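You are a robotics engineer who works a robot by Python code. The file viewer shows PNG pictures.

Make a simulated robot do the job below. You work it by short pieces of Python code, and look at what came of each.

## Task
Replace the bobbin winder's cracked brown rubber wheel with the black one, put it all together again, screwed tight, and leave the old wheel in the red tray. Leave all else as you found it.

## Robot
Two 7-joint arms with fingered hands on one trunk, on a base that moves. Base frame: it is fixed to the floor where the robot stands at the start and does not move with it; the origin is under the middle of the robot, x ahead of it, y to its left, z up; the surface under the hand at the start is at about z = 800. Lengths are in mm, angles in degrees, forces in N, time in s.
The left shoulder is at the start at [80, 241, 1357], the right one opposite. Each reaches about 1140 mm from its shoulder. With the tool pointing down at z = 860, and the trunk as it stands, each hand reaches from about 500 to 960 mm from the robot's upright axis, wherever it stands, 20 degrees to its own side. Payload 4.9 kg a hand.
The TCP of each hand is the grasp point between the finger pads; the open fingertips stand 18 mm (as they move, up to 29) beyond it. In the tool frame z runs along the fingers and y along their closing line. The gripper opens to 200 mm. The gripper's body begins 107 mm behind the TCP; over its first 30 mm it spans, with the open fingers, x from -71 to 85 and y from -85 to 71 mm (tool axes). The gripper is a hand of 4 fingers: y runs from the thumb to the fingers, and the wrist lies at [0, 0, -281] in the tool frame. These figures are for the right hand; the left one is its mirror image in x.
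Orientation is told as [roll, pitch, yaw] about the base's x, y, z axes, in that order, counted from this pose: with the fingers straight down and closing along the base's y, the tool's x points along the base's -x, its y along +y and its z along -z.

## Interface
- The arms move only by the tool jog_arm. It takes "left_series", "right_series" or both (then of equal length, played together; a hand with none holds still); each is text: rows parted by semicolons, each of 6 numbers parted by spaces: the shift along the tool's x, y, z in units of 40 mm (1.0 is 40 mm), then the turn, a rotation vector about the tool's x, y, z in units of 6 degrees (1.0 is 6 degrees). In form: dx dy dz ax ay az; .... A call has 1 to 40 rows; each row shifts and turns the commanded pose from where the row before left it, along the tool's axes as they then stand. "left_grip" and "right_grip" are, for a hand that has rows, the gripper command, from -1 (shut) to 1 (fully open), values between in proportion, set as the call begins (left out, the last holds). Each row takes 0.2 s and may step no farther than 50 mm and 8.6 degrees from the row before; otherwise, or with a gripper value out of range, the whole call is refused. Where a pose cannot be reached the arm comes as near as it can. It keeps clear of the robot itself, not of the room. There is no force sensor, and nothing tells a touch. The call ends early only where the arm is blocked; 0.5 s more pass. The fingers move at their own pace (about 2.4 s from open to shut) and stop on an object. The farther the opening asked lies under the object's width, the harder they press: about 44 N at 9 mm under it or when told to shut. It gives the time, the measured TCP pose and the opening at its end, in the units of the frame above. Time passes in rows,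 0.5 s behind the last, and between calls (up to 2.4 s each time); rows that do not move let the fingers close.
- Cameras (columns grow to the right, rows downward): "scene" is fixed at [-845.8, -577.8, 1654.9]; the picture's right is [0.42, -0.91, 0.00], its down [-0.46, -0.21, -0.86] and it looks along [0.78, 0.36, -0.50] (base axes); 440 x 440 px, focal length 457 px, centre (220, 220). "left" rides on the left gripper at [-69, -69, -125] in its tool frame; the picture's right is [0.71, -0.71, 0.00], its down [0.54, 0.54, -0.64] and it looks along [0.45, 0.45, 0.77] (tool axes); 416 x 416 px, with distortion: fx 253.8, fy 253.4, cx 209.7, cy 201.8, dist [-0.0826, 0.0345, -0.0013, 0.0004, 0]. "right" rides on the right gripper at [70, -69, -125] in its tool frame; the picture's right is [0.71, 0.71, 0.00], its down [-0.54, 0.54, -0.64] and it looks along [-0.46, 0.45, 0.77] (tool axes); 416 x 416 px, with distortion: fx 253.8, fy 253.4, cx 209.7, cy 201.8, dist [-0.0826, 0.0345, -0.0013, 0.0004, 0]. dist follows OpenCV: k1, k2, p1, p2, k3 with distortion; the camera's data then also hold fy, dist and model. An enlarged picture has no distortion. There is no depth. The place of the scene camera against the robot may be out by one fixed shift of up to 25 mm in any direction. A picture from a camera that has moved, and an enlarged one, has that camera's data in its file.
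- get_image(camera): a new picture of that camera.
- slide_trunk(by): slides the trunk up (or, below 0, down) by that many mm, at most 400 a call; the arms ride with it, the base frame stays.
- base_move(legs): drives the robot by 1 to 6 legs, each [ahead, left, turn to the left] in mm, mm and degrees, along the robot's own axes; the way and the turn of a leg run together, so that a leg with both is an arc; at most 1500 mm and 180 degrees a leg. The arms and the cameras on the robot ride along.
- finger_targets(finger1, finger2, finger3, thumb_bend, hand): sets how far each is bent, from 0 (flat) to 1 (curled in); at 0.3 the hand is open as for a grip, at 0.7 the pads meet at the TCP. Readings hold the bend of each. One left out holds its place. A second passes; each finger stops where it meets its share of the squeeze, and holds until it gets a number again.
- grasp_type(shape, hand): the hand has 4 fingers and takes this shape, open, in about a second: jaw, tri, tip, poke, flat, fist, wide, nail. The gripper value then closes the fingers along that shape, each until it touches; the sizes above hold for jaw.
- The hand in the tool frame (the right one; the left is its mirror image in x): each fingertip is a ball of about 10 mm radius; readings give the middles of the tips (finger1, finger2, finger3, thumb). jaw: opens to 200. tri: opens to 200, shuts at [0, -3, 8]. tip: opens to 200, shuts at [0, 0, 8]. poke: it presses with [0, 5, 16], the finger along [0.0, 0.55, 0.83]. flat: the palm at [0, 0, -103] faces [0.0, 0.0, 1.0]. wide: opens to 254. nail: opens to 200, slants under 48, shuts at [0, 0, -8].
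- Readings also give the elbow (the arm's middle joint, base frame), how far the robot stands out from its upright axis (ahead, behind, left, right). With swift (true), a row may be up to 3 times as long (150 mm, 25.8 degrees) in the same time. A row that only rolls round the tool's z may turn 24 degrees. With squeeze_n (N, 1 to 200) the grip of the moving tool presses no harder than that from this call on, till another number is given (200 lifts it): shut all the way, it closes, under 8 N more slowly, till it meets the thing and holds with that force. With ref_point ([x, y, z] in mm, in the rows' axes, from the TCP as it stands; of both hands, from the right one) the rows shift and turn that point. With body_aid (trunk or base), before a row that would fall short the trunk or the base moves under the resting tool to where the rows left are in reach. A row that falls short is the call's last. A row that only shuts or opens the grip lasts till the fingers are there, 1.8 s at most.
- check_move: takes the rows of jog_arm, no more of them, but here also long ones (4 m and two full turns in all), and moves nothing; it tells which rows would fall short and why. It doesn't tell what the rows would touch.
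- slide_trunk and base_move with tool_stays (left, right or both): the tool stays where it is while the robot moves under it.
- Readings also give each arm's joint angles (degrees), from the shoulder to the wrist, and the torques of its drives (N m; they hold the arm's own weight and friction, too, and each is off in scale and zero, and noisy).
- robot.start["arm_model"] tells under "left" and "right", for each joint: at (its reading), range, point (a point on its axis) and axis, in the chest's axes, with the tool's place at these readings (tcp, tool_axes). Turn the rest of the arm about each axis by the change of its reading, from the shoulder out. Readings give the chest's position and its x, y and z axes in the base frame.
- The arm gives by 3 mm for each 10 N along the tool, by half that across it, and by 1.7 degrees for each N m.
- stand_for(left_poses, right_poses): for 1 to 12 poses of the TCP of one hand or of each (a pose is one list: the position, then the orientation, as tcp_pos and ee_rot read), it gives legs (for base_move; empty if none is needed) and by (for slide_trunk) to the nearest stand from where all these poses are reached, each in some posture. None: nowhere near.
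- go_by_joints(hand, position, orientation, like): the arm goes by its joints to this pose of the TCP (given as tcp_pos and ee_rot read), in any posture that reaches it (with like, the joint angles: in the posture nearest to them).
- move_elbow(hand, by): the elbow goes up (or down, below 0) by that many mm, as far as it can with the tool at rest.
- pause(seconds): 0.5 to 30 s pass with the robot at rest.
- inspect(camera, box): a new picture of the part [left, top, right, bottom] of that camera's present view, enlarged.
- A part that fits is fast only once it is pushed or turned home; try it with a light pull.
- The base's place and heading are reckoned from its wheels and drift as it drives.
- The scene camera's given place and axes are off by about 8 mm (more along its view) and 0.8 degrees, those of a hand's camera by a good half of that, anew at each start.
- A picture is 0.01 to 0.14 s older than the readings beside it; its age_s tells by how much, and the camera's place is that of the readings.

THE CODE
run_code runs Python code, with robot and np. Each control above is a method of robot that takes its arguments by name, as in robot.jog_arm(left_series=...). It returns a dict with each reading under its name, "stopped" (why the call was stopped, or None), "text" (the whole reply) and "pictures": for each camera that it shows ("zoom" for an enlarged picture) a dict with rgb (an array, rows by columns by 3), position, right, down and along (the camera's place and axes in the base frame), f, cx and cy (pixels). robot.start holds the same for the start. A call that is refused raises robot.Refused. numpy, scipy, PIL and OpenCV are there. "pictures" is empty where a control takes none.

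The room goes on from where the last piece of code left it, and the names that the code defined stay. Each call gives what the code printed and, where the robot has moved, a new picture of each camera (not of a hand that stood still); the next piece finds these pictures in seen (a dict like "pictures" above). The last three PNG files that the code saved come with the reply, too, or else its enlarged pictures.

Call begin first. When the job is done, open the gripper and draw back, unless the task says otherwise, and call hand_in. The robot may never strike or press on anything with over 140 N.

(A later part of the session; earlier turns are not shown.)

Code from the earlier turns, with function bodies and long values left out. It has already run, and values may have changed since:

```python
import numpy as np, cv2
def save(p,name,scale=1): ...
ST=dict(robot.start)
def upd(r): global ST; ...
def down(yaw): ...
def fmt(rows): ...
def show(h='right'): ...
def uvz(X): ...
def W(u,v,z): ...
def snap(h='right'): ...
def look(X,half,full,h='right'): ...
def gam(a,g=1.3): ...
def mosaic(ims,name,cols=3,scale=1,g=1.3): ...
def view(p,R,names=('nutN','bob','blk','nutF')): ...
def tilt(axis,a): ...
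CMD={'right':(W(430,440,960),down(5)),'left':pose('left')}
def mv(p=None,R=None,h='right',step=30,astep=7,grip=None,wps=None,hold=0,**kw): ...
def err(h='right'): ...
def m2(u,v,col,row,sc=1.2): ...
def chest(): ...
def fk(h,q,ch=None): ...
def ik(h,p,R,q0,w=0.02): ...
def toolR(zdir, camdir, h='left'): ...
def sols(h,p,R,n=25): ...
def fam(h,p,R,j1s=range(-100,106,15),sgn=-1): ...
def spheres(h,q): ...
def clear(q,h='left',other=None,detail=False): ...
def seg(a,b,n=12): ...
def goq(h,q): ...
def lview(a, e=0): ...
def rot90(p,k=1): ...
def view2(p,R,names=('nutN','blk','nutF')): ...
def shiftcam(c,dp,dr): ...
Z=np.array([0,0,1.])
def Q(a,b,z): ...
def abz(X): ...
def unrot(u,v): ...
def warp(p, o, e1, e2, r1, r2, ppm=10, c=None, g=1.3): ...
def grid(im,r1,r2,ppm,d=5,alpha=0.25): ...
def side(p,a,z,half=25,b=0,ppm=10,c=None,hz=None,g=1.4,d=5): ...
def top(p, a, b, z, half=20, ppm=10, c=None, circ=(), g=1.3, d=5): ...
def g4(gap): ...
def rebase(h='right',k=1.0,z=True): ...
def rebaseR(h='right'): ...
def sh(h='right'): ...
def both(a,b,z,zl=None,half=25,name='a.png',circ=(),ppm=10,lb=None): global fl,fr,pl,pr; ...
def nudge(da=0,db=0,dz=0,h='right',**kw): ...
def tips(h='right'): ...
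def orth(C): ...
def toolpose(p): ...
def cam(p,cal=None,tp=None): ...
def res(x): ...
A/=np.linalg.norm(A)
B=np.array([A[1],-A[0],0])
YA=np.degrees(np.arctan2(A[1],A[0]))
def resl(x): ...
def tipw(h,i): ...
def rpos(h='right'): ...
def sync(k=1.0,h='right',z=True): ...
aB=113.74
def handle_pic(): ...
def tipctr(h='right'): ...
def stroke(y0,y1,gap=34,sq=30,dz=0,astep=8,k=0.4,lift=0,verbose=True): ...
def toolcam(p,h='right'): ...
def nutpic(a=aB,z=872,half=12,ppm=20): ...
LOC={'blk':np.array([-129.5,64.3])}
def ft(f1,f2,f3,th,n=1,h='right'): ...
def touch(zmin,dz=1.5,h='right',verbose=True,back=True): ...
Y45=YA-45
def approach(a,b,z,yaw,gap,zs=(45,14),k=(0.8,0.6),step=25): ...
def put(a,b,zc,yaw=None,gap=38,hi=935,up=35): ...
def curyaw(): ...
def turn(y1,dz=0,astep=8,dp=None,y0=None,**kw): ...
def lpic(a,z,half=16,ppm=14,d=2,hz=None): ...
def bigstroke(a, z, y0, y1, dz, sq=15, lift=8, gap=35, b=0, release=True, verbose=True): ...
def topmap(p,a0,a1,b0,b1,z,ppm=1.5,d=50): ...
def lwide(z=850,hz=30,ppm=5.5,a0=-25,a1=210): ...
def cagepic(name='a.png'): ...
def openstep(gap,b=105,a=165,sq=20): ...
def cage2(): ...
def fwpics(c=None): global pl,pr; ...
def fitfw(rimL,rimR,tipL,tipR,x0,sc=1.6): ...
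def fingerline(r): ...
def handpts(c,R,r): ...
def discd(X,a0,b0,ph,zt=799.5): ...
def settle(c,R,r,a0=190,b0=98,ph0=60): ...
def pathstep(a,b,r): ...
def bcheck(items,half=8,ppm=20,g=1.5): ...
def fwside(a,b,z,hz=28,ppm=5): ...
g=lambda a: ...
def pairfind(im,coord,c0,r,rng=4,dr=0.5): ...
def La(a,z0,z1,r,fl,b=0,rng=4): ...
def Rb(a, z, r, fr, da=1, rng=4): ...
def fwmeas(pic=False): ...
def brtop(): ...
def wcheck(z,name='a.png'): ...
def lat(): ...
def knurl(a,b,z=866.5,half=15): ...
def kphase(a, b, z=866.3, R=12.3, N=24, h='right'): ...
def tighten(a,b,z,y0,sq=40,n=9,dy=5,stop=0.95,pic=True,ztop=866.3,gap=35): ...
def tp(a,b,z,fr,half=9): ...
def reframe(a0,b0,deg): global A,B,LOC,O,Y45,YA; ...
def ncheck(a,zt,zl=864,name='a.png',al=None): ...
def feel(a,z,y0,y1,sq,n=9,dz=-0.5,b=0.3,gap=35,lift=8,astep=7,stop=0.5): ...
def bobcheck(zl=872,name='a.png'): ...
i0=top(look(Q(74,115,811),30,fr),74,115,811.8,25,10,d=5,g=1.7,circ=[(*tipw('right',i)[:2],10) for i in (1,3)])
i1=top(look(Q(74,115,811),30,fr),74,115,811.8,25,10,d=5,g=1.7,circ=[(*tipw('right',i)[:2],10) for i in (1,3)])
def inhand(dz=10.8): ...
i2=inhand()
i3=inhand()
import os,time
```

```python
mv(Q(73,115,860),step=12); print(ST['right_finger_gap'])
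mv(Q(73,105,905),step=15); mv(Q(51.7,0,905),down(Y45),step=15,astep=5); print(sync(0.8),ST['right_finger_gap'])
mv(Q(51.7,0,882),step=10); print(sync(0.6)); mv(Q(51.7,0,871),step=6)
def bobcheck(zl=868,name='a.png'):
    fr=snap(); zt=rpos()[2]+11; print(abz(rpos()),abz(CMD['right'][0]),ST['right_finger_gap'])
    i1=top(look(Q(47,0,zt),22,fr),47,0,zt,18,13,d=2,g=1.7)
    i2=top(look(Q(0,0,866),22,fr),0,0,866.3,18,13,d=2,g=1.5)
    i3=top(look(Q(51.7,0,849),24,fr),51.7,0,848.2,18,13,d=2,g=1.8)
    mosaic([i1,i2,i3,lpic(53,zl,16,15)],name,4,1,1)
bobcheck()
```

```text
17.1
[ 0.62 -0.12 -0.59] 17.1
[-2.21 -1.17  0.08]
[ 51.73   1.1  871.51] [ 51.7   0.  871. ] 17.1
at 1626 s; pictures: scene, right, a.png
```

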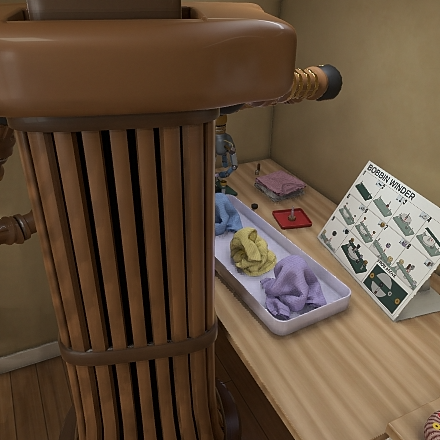

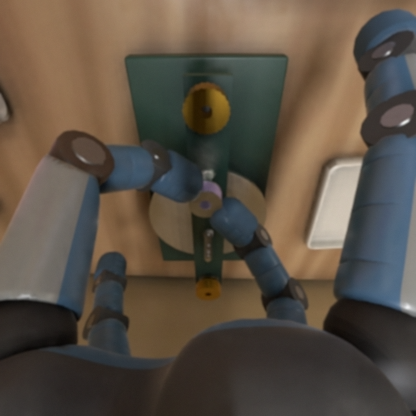

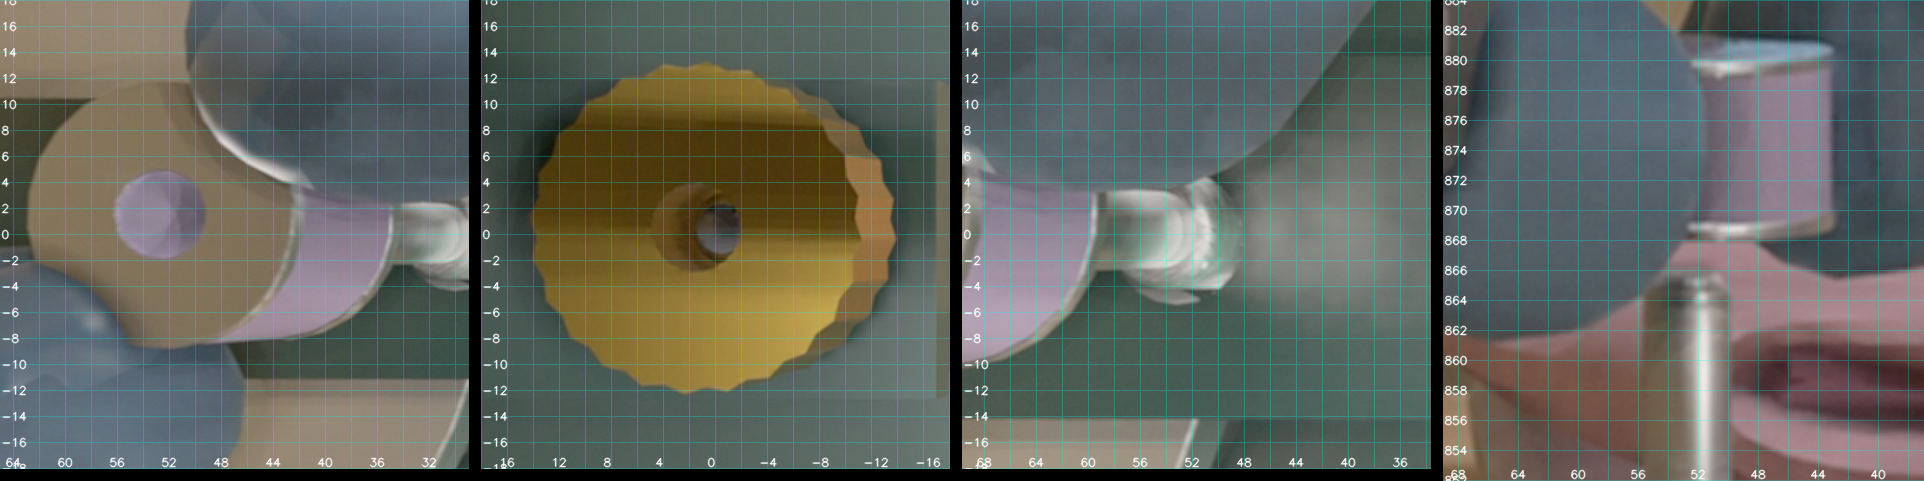

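```python
nudge(-0.6,-1.3,-1.5); bobcheck()
```

```text
[ 51.24  -0.6  869.97] [ 51.1  -1.3 869.5] 17.1
at 1627 s; pictures: scene, a.png
```

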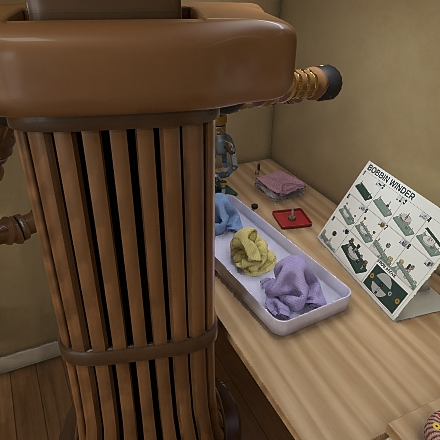

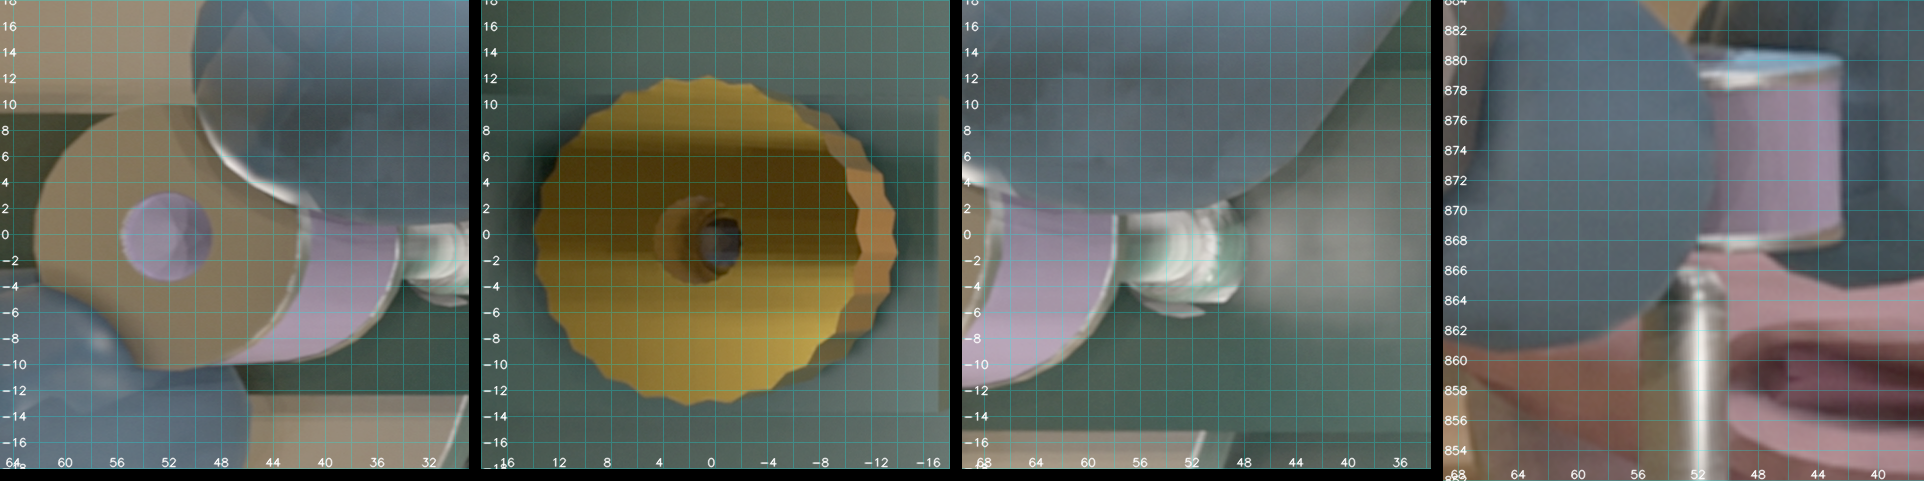

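```python
nudge(0.2,-0.5,-1.2)
for i in range(4): nudge(dz=-1.3); print(abz(rpos()),ST['right_finger_gap'])
bobcheck(864)
```

```text
[ 51.73  -2.55 868.06] 17.1
[ 51.26  -0.84 866.56] 17.1
[ 51.27  -0.84 866.56] 17.1
[ 52.07  -0.58 865.  ] 17.1
[ 52.07  -0.58 865.  ] [ 51.3  -1.8 863.1] 17.1
at 1629 s; pictures: scene, right, a.png
```

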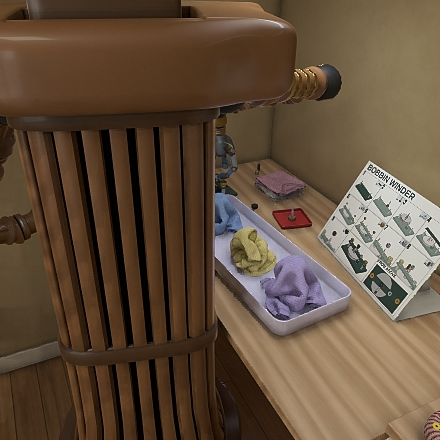

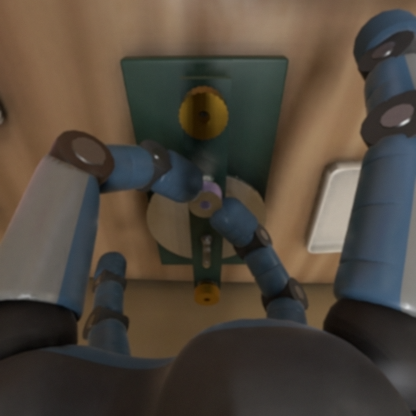

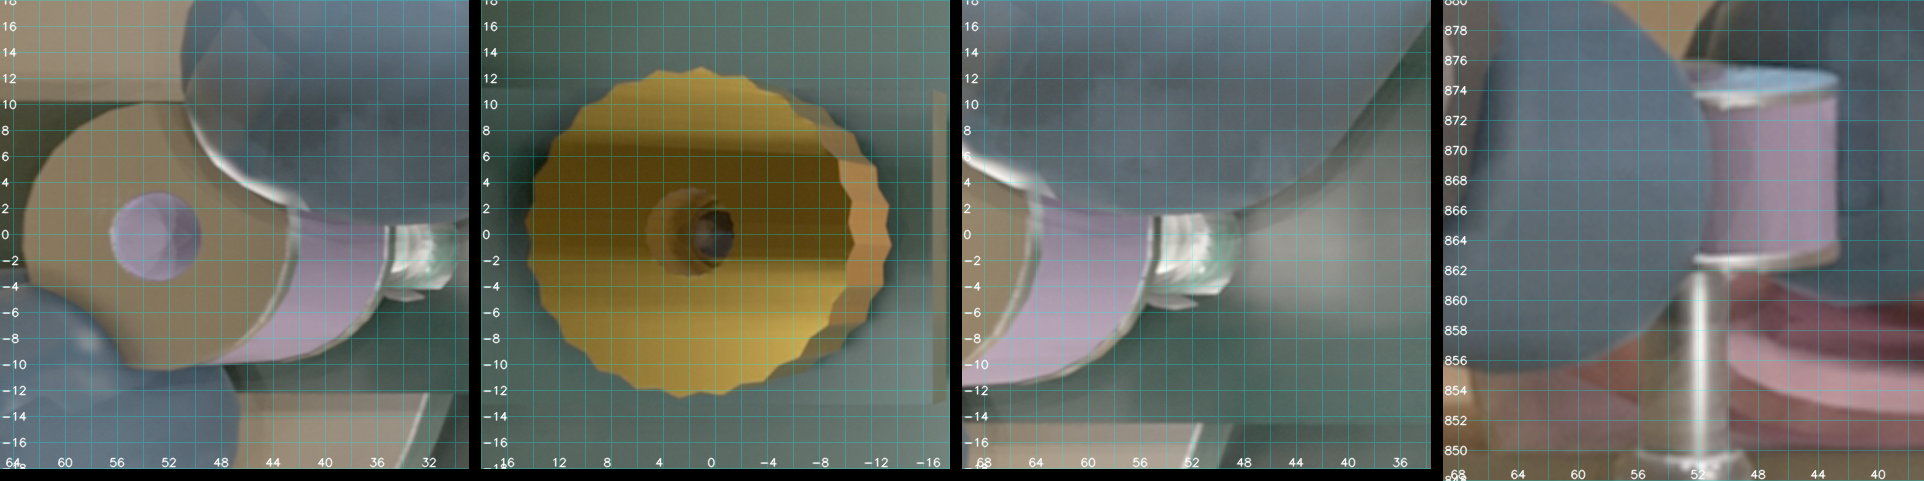

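```python
nudge(0,0.3,-1.5); z=touch(849.5,dz=1.5); bobcheck(858)
```

```text
no contact [(np.float64(854.1), np.float64(854.8)), (np.float64(852.6), np.float64(854.6)), (np.float64(851.1), np.float64(852.6)), (np.float64(849.6), np.float64(852.3)), (np.float64(849.5), np.float64(852.1))]
[ 51.92  -0.46 852.13] [ 51.3  -1.5 849.5] 17.1
at 1635 s; pictures: scene, right, a.png
```

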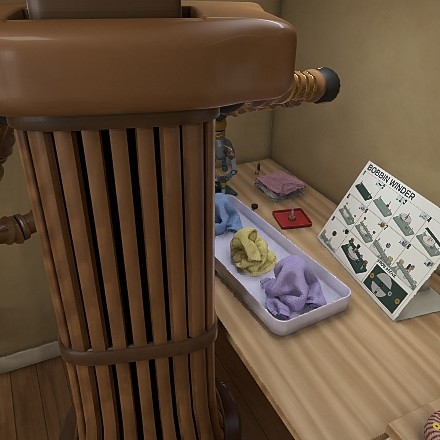

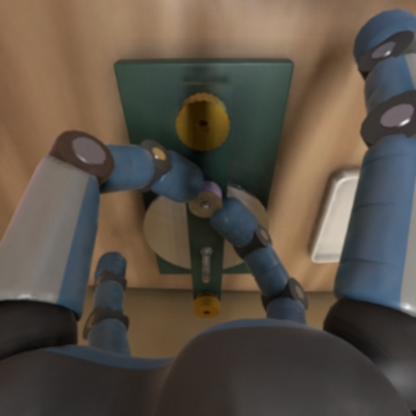

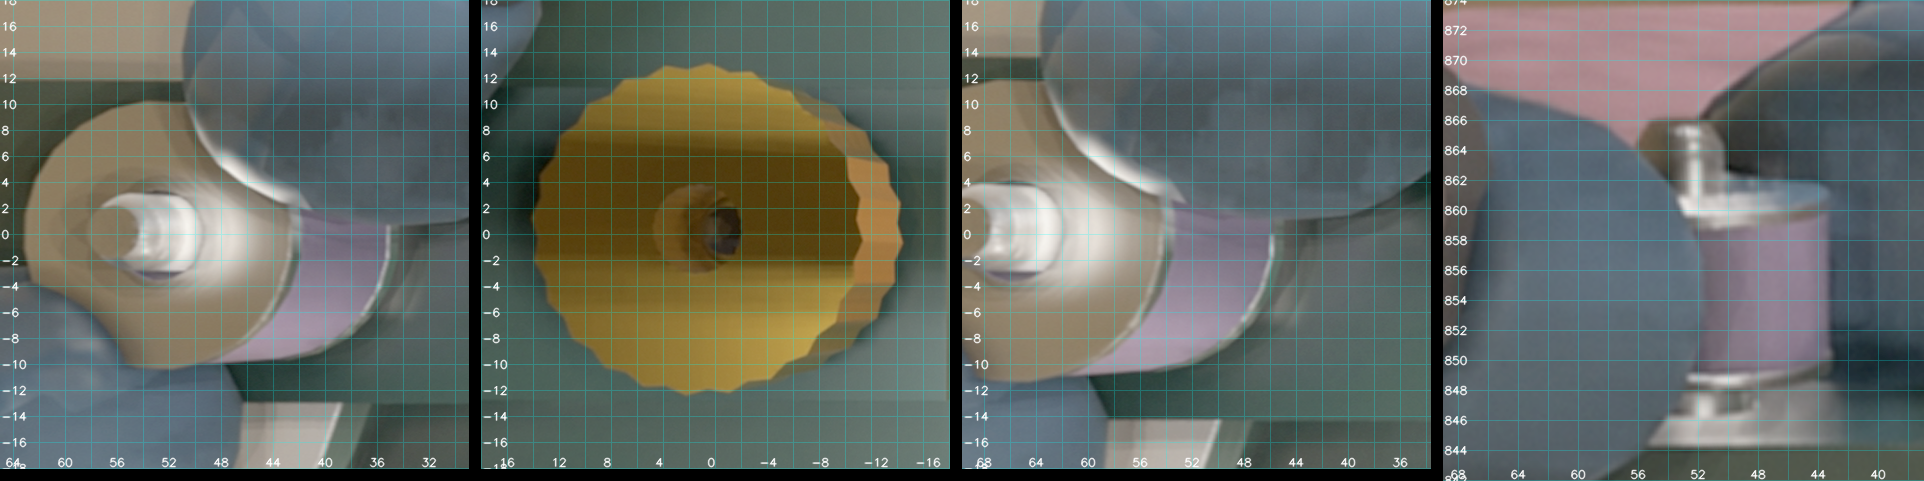

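```python
nudge(dz=2.0); turn(Y45-7,astep=4); mv(grip=g4(32)); print(ST['right_fingertips']); nudge(dz=8,step=4); nudge(dz=35,step=12)
save(lwide(850,35,a0=-40,a1=225,ppm=5),'b.png')
mv(Q(60,40,950),step=20); upd(robot.grasp_type(shape='jaw',hand='right')); mv(grip=g4(90))
a,b=LOC['crank']; mv(Q(a+5,b,915),down(Y45),step=22); print(sync(0.8))
fr=snap(); i1=top(look(Q(a+12,b+12,812),50,fr),a+12,b+12,815.8,40,10,d=5,g=1.6,circ=[(a,b,9)])
i2=top(look(Q(a+12,b+12,812),50,fr),a+12,b+12,833,40,10,d=5,g=1.6,circ=[(a,b,42.5)])
mosaic([i1,i2],'a.png',2,1,1)
```

```text
[[144.2, 0.0, -12.1], [0.3, 25.0, -7.9], [-145.4, 0.0, -13.6], [0.2, -26.0, -8.7]]
[-1.21  0.69  0.29]
at 1647 s; pictures: scene, right, b.png, a.png
```

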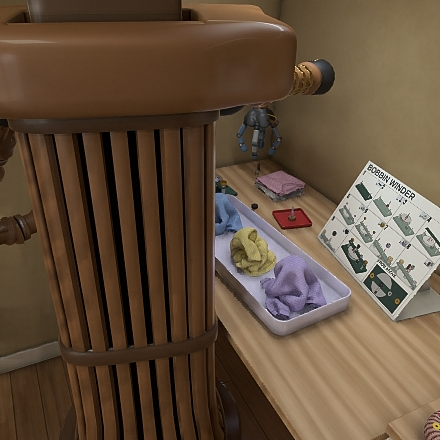

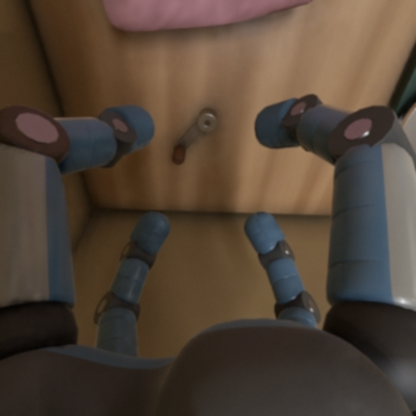

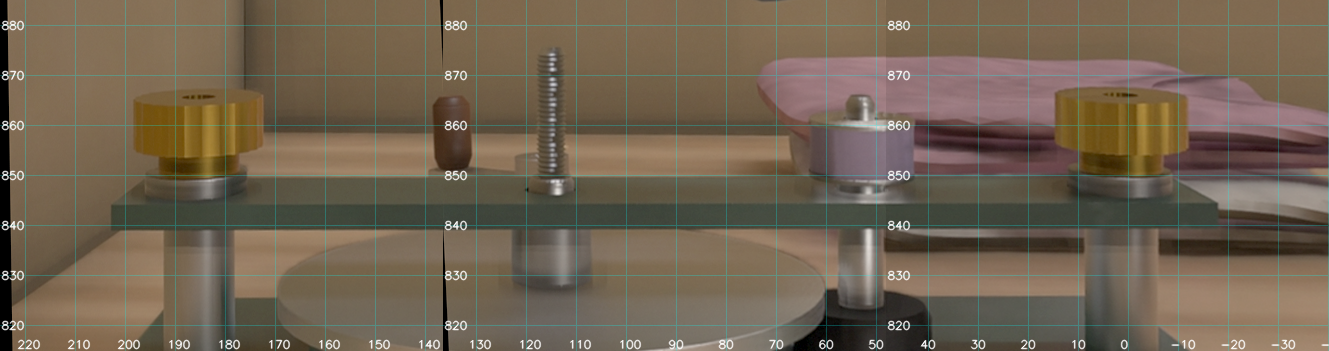

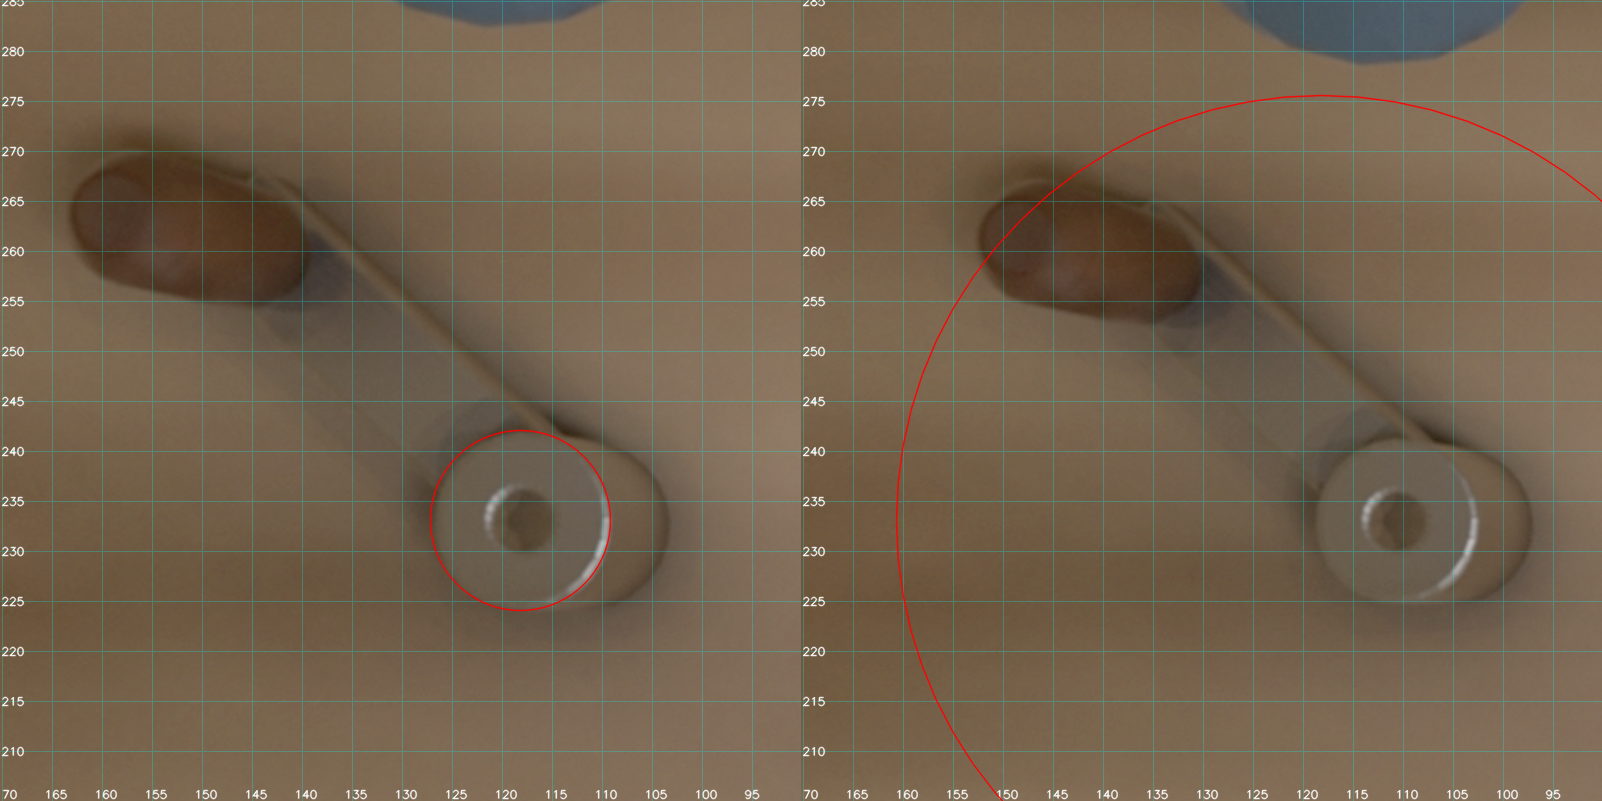

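```python
mv(Q(112,215,915),down(YA-55),step=15); upd(robot.grasp_type(shape='tip',hand='right')); mv(grip=g4(30)); mv(grip=g4(30)); print(ST['right_fingertips'])
approach(117.8,232.8,826,YA-55,30,zs=(50,18))
print([tipw('right',i) for i in range(4)])
fr=snap(); i0=top(look(Q(118,233,815),35,fr),118,233,815.8,30,12,d=5,g=1.7,circ=[(*tipw('right',i)[:2],10) for i in (1,3)]+[(*abz(rpos())[:2],9)])
save(i0,'a.png'); save(fr,'c.png',2)
```

```text
[[145.8, 0.8, -13.4], [0.1, 23.8, 7.8], [-142.4, -0.2, -10.9], [0.1, -23.9, 7.9]]
approach [ 0.69 -0.3   0.78] [0.68 0.17 1.16] [0.27 1.48 0.82]
[array([ 34.96, 114.18, 840.31]), array([137.47, 219.72, 817.7 ]), array([201.04, 353.51, 840.09]), array([ 98.11, 247.71, 818.5 ])]
at 1656 s; pictures: scene, right, a.png, c.png
```

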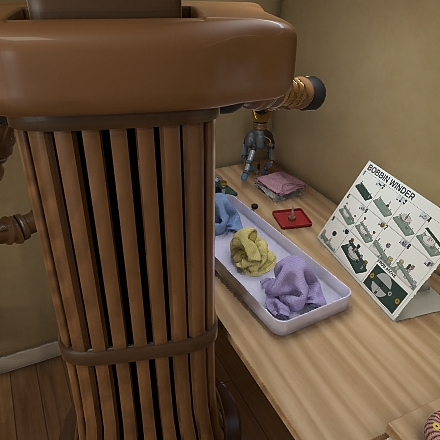

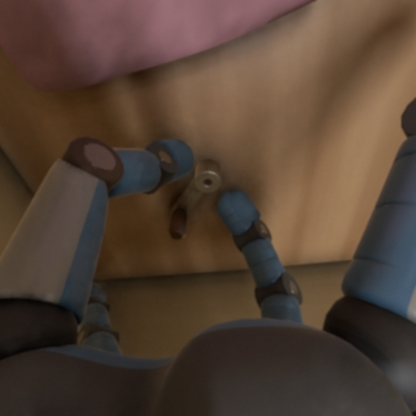

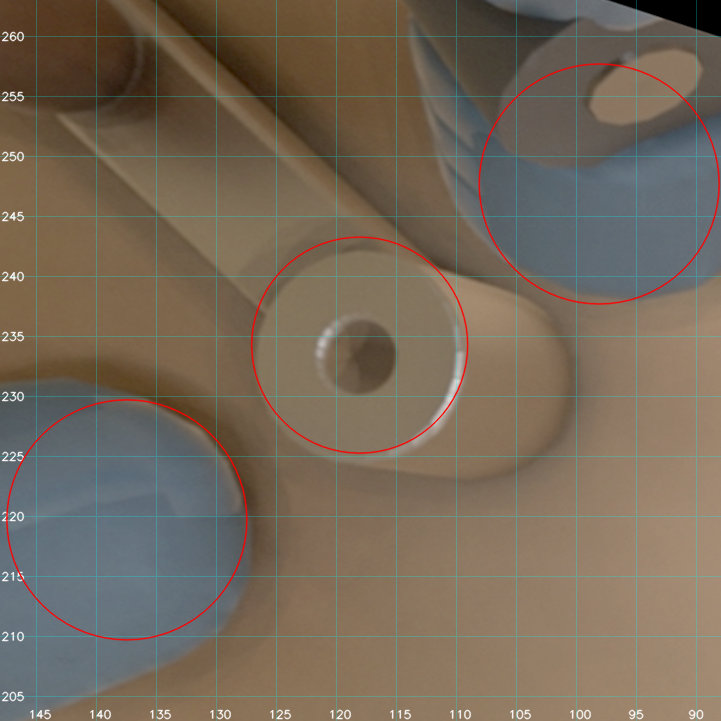

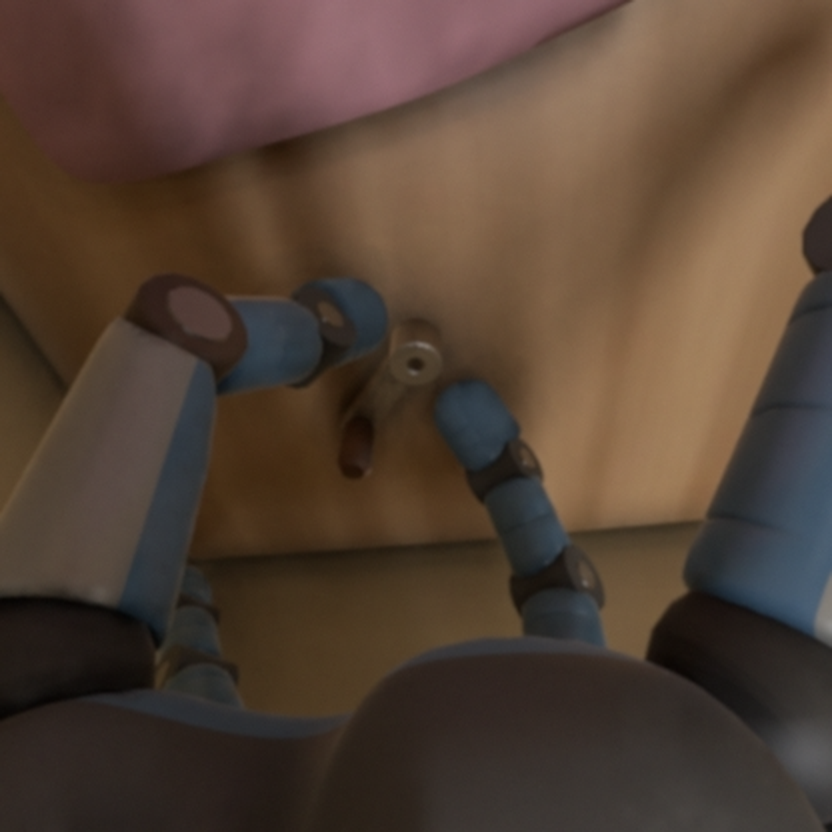

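```python
nudge(0,-1.0,-7.6,step=4); print(abz(rpos()))
mv(grip=-1,squeeze_n=16); print(ST['right_fingertips'],ST['right_finger_gap'],abz(rpos()))
def crk(): 
    fr=snap(); p=abz(rpos()); return top(look(Q(p[0]+10,p[1]+10,p[2]-3),45,fr),p[0]+12,p[1]+10,p[2]-3.5,32,9,d=5,g=1.7,circ=[(p[0],p[1],9),(p[0],p[1],3.5)])
i0=crk()
nudge(dz=8,step=4); i1=crk(); print(ST['right_fingertips'],ST['right_finger_gap'],abz(rpos()))
upd(robot.pause(seconds=6)); i2=crk(); print(ST['right_fingertips'],ST['right_finger_gap'],abz(rpos()))
fl=snap('left'); i3=side(look(Q(130,240,825),45,fl,'left'),130,825,35,b=233,ppm=10,d=5,g=1.7,hz=25)
mosaic([i0,i1,i2],'a.png',3,1,1); save(i3,'b.png')
```

```text
[119.56 233.04 818.32]
[[145.8, 0.8, -13.4], [0.4, 17.6, 8.4], [-145.5, -0.1, -14.2], [0.7, -17.5, 8.4]] 14.2 [119.5  232.74 818.75]
[[130.2, -0.1, -1.5], [0.8, 16.0, 6.9], [-131.3, 0.9, -1.4], [0.6, -15.4, 7.2]] 14.6 [117.32 232.93 826.3 ]
[[115.8, 0.4, 6.1], [0.1, 16.0, 6.6], [-115.9, -0.2, 5.9], [0.6, -15.4, 7.2]] 14.6 [117.67 232.65 826.28]
at 1664 s; pictures: scene, right, a.png, b.png
```

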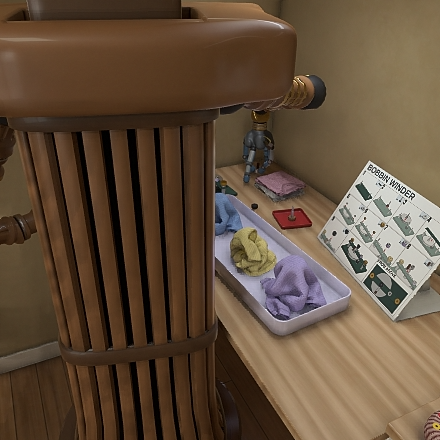

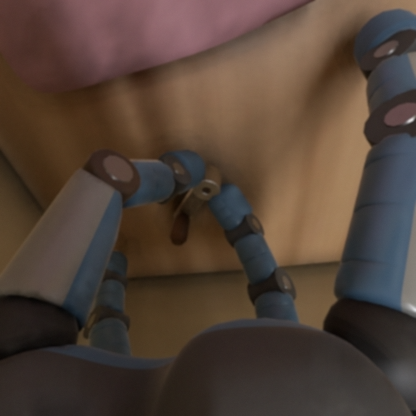

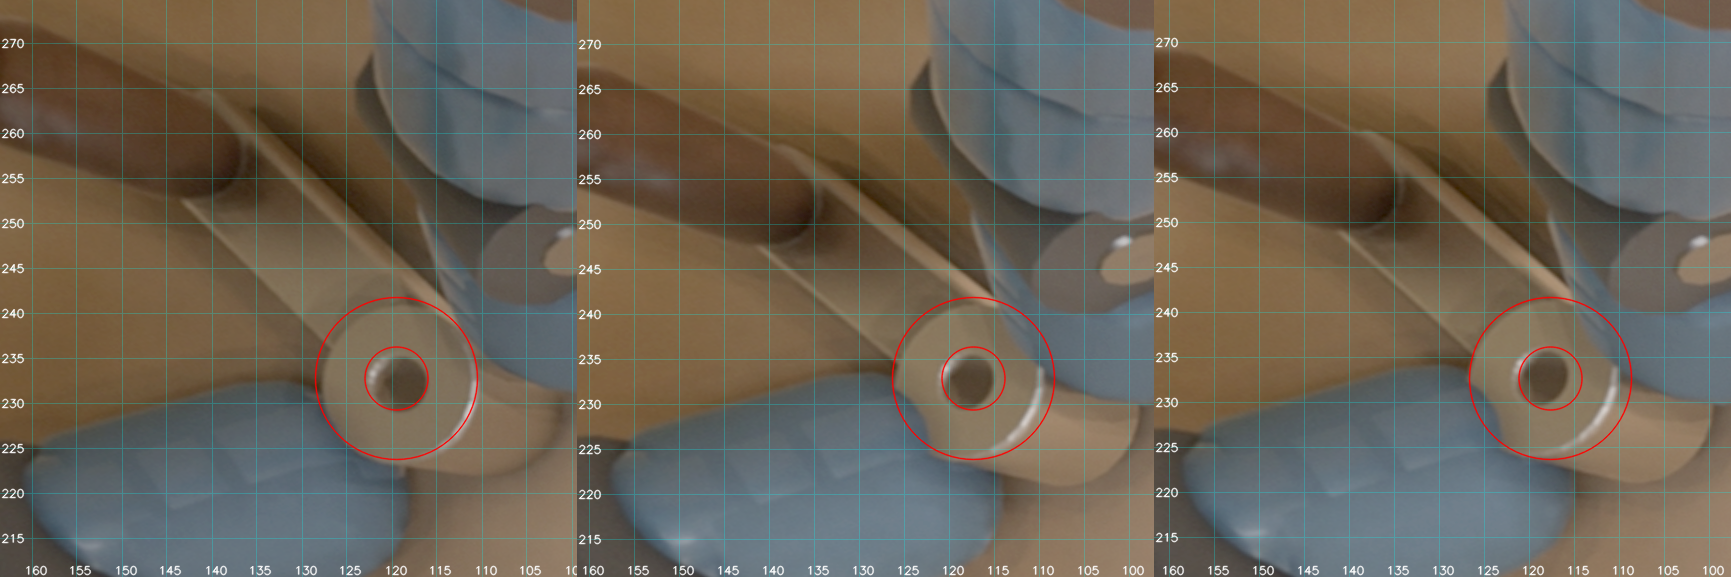

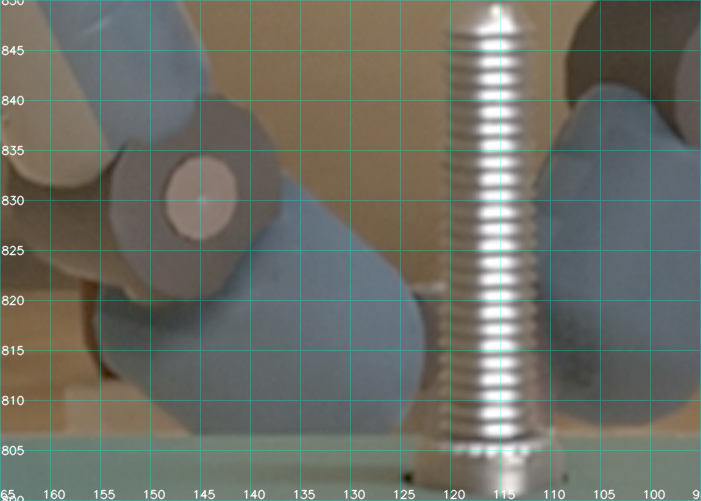

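```python
mv(wps=[(Q(118,225,850),None),(Q(120,130,880),down(Y45))],step=14); print(ST['right_finger_gap'])
mv(wps=[(Q(118,90,915),None),(Q(aB,0,915),None)],step=14); print(sync(0.8),ST['right_finger_gap'])
mv(Q(aB,0,902),step=8); print(sync(0.5))
def crcheck(zl=888,name='a.png'):
    fr=snap(); p=abz(rpos()); print(p,abz(CMD['right'][0]),ST['right_finger_gap'],ST['right_ee_rot'])
    i1=top(look(Q(aB-6,0,p[2]-3.5),24,fr),aB-6,0,p[2]-3.5,20,12,d=2,g=1.7)
    i2=top(look(Q(aB,0,849),24,fr),aB,0,848.2,20,12,d=2,g=1.7)
    fl=snap('left'); i3=side(look(Q(aB+16,0,zl),36,fl,'left'),aB+16,zl,34,ppm=10,hz=24,d=2,g=1.7)
    save(np.hstack([i1[:481],i2[:481],i3[:481]]),name)
crcheck()
```

```text
14.6
[ 0.53 -0.42  0.92] 14.6
[-0.24  0.21 -0.9 ]
[113.5    0.21 901.1 ] [113.62   0.11 901.55] 14.6 [0.0, 0.3, 9.1]
at 1670 s; pictures: scene, right, a.png
```

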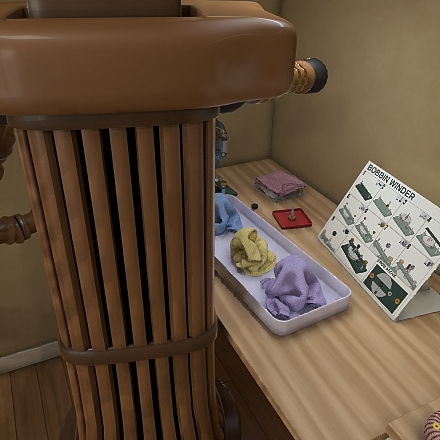

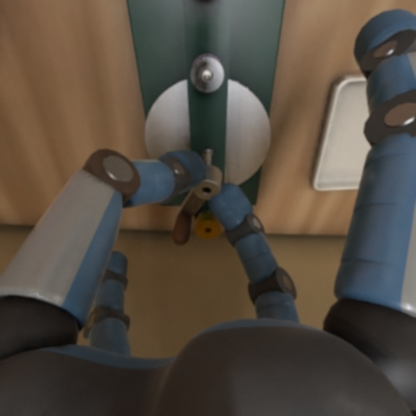

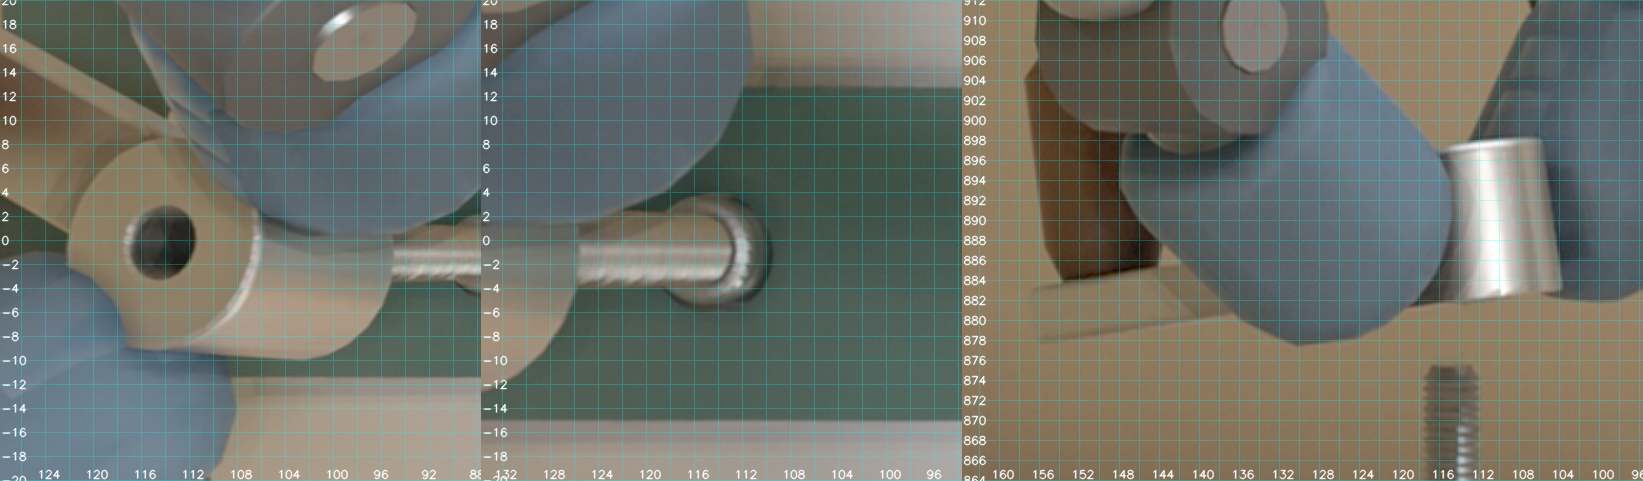

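```python
from scipy.spatial.transform import Rotation as Rot_
def tilt(da,db,pivot=-8,h='right',**kw):
    # raise the +a side by da degrees and the +b side by db degrees, about the pinch point
    v=np.cross(A,Z)*np.radians(da)+np.cross(B,Z)*np.radians(db); Rr=Rot_.from_rotvec(v).as_matrix()
    p,R=CMD[h]; c=p+R[:,2]*(-pivot); return mv(c+Rr@(p-c),Rr@R,h=h,**kw)
mv(grip=-1,squeeze_n=24); tilt(7.2,7.2,astep=4); crcheck()
```

```text
[112.41  -0.98 902.66] [112.62  -0.89 901.42] 14.1 [0.3, -10.3, 9.0]
at 1672 s; pictures: scene, right, a.png
```

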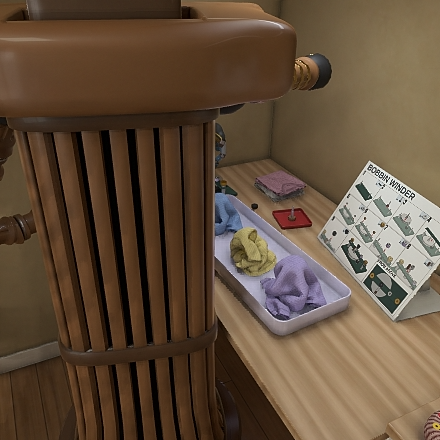

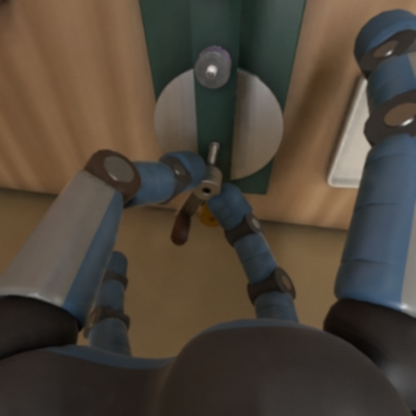

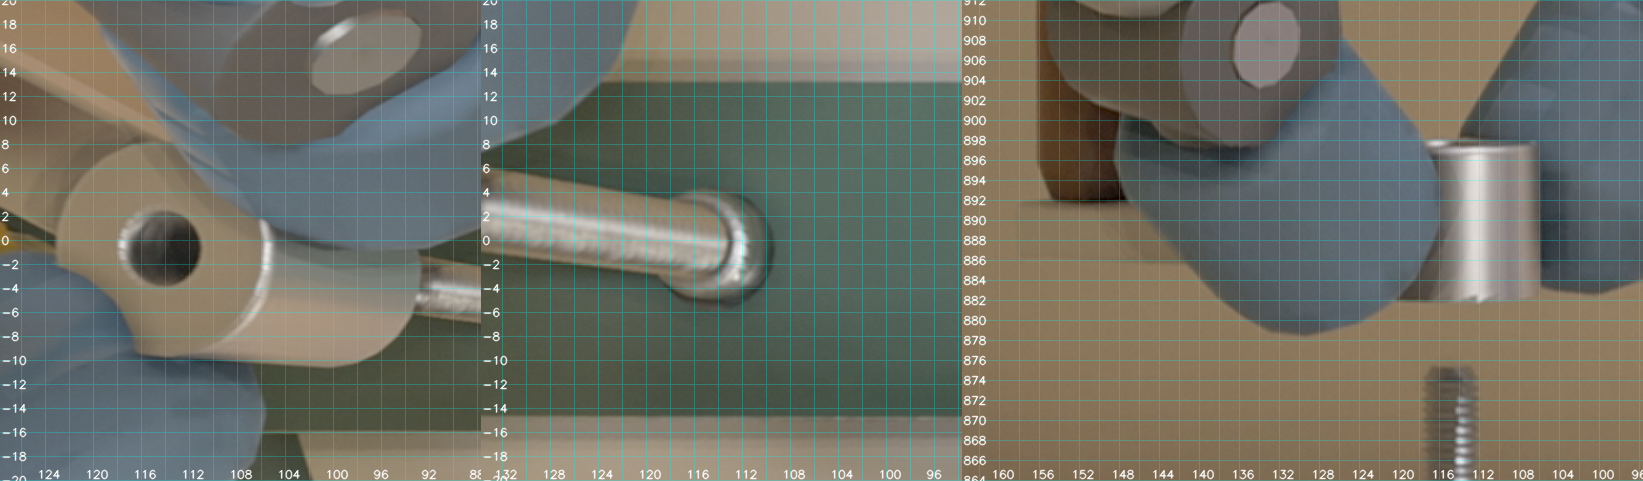

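```python
tilt(1.0,1.0); nudge(0,0,-5.3,step=3); crcheck(884)
```

```text
[114.1   -0.72 894.87] [112.48  -1.03 896.09] 14.2 [0.0, -11.6, 8.9]
at 1673 s; pictures: scene, right, a.png
```

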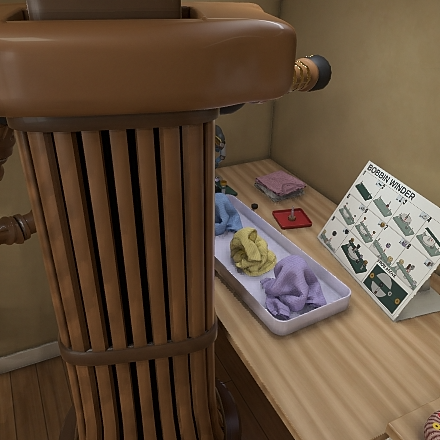

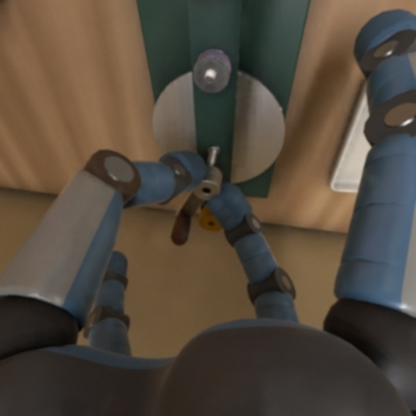

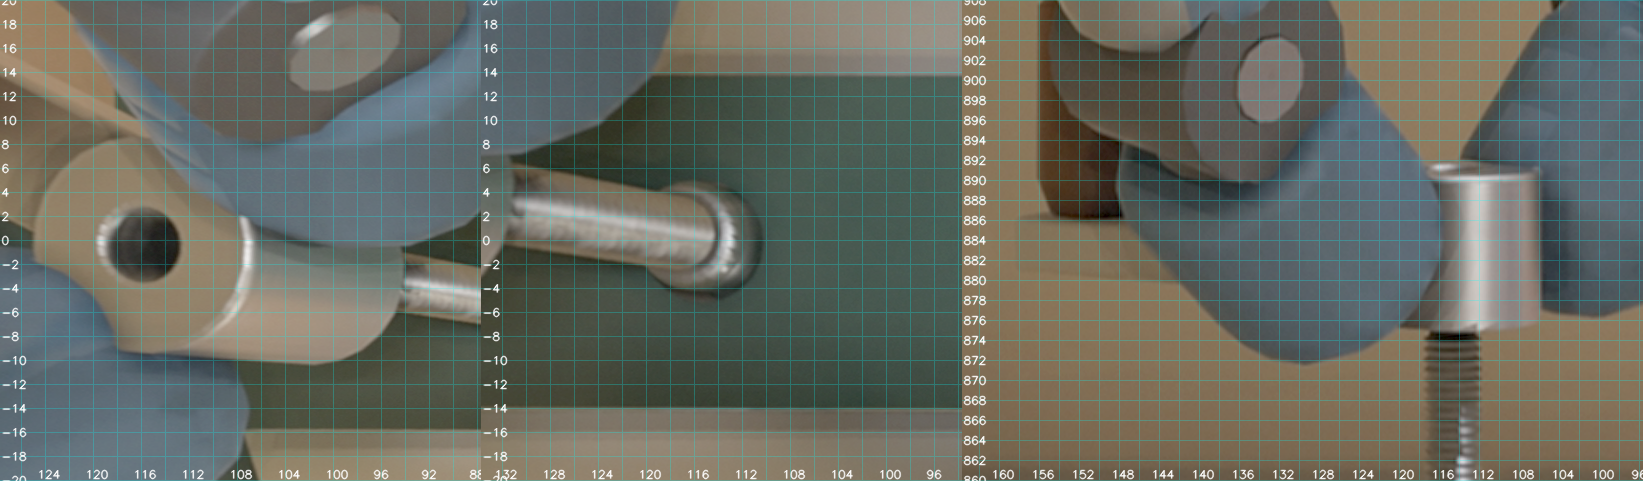

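```python
nudge(0,0.3,-1.0); z=touch(887,dz=1.5); crcheck(878)
```

```text
no contact [(np.float64(892.1), np.float64(891.5)), (np.float64(890.6), np.float64(890.4)), (np.float64(889.1), np.float64(889.3)), (np.float64(887.6), np.float64(888.4)), (np.float64(887.0), np.float64(885.5))]
[112.05  -0.22 885.49] [112.48  -0.73 887.  ] 14.0 [0.0, -11.6, 8.9]
at 1676 s; pictures: scene, right, a.png
```

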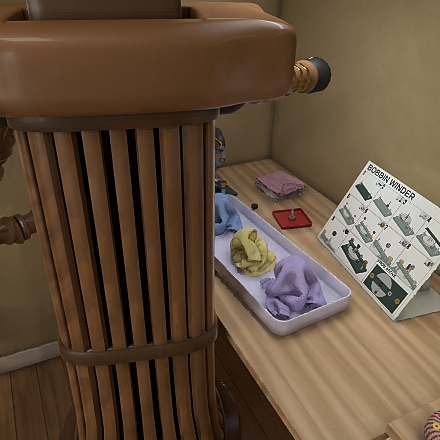

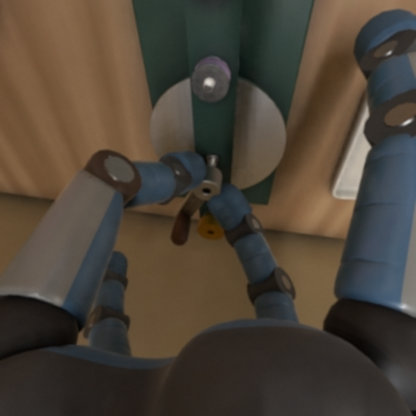

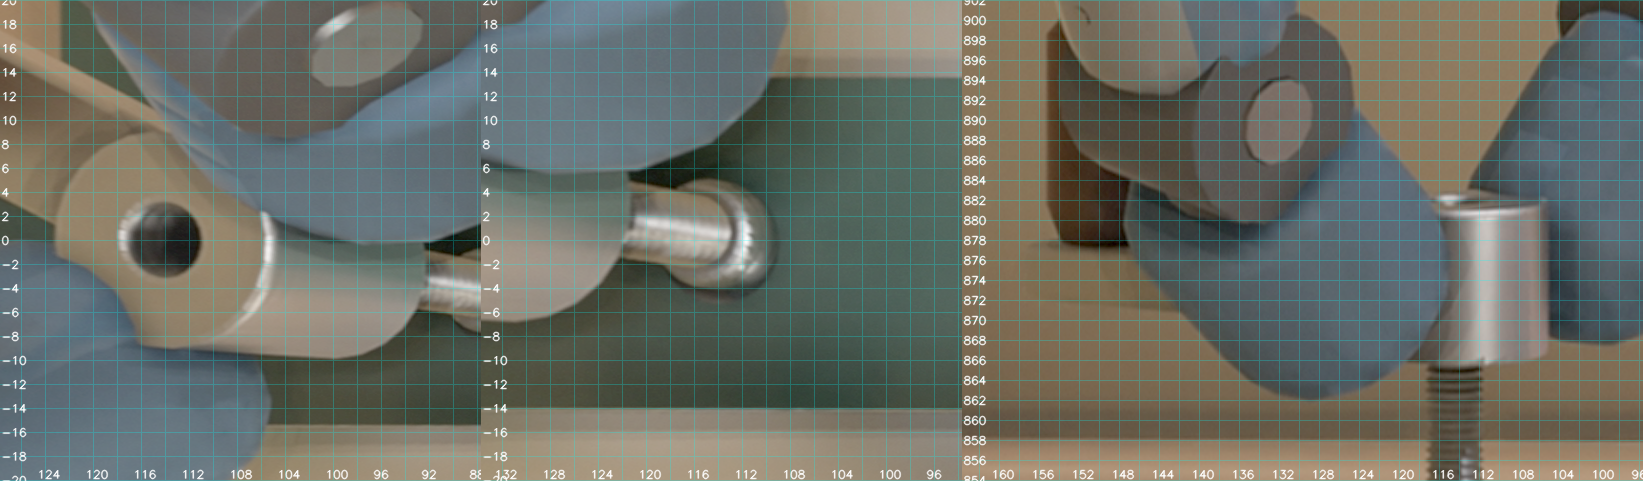

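```python
nudge(0.2,0,-9,step=3); z=touch(866,dz=1.5); crcheck(865)
```

```text
no contact [(np.float64(872.0), np.float64(871.6)), (np.float64(870.5), np.float64(869.8)), (np.float64(869.0), np.float64(869.2)), (np.float64(867.5), np.float64(869.1)), (np.float64(866.0), np.float64(867.4))]
[112.21  -0.72 867.35] [112.68  -0.73 866.  ] 14.2 [0.0, -11.7, 8.9]
at 1681 s; pictures: scene, right, a.png
```

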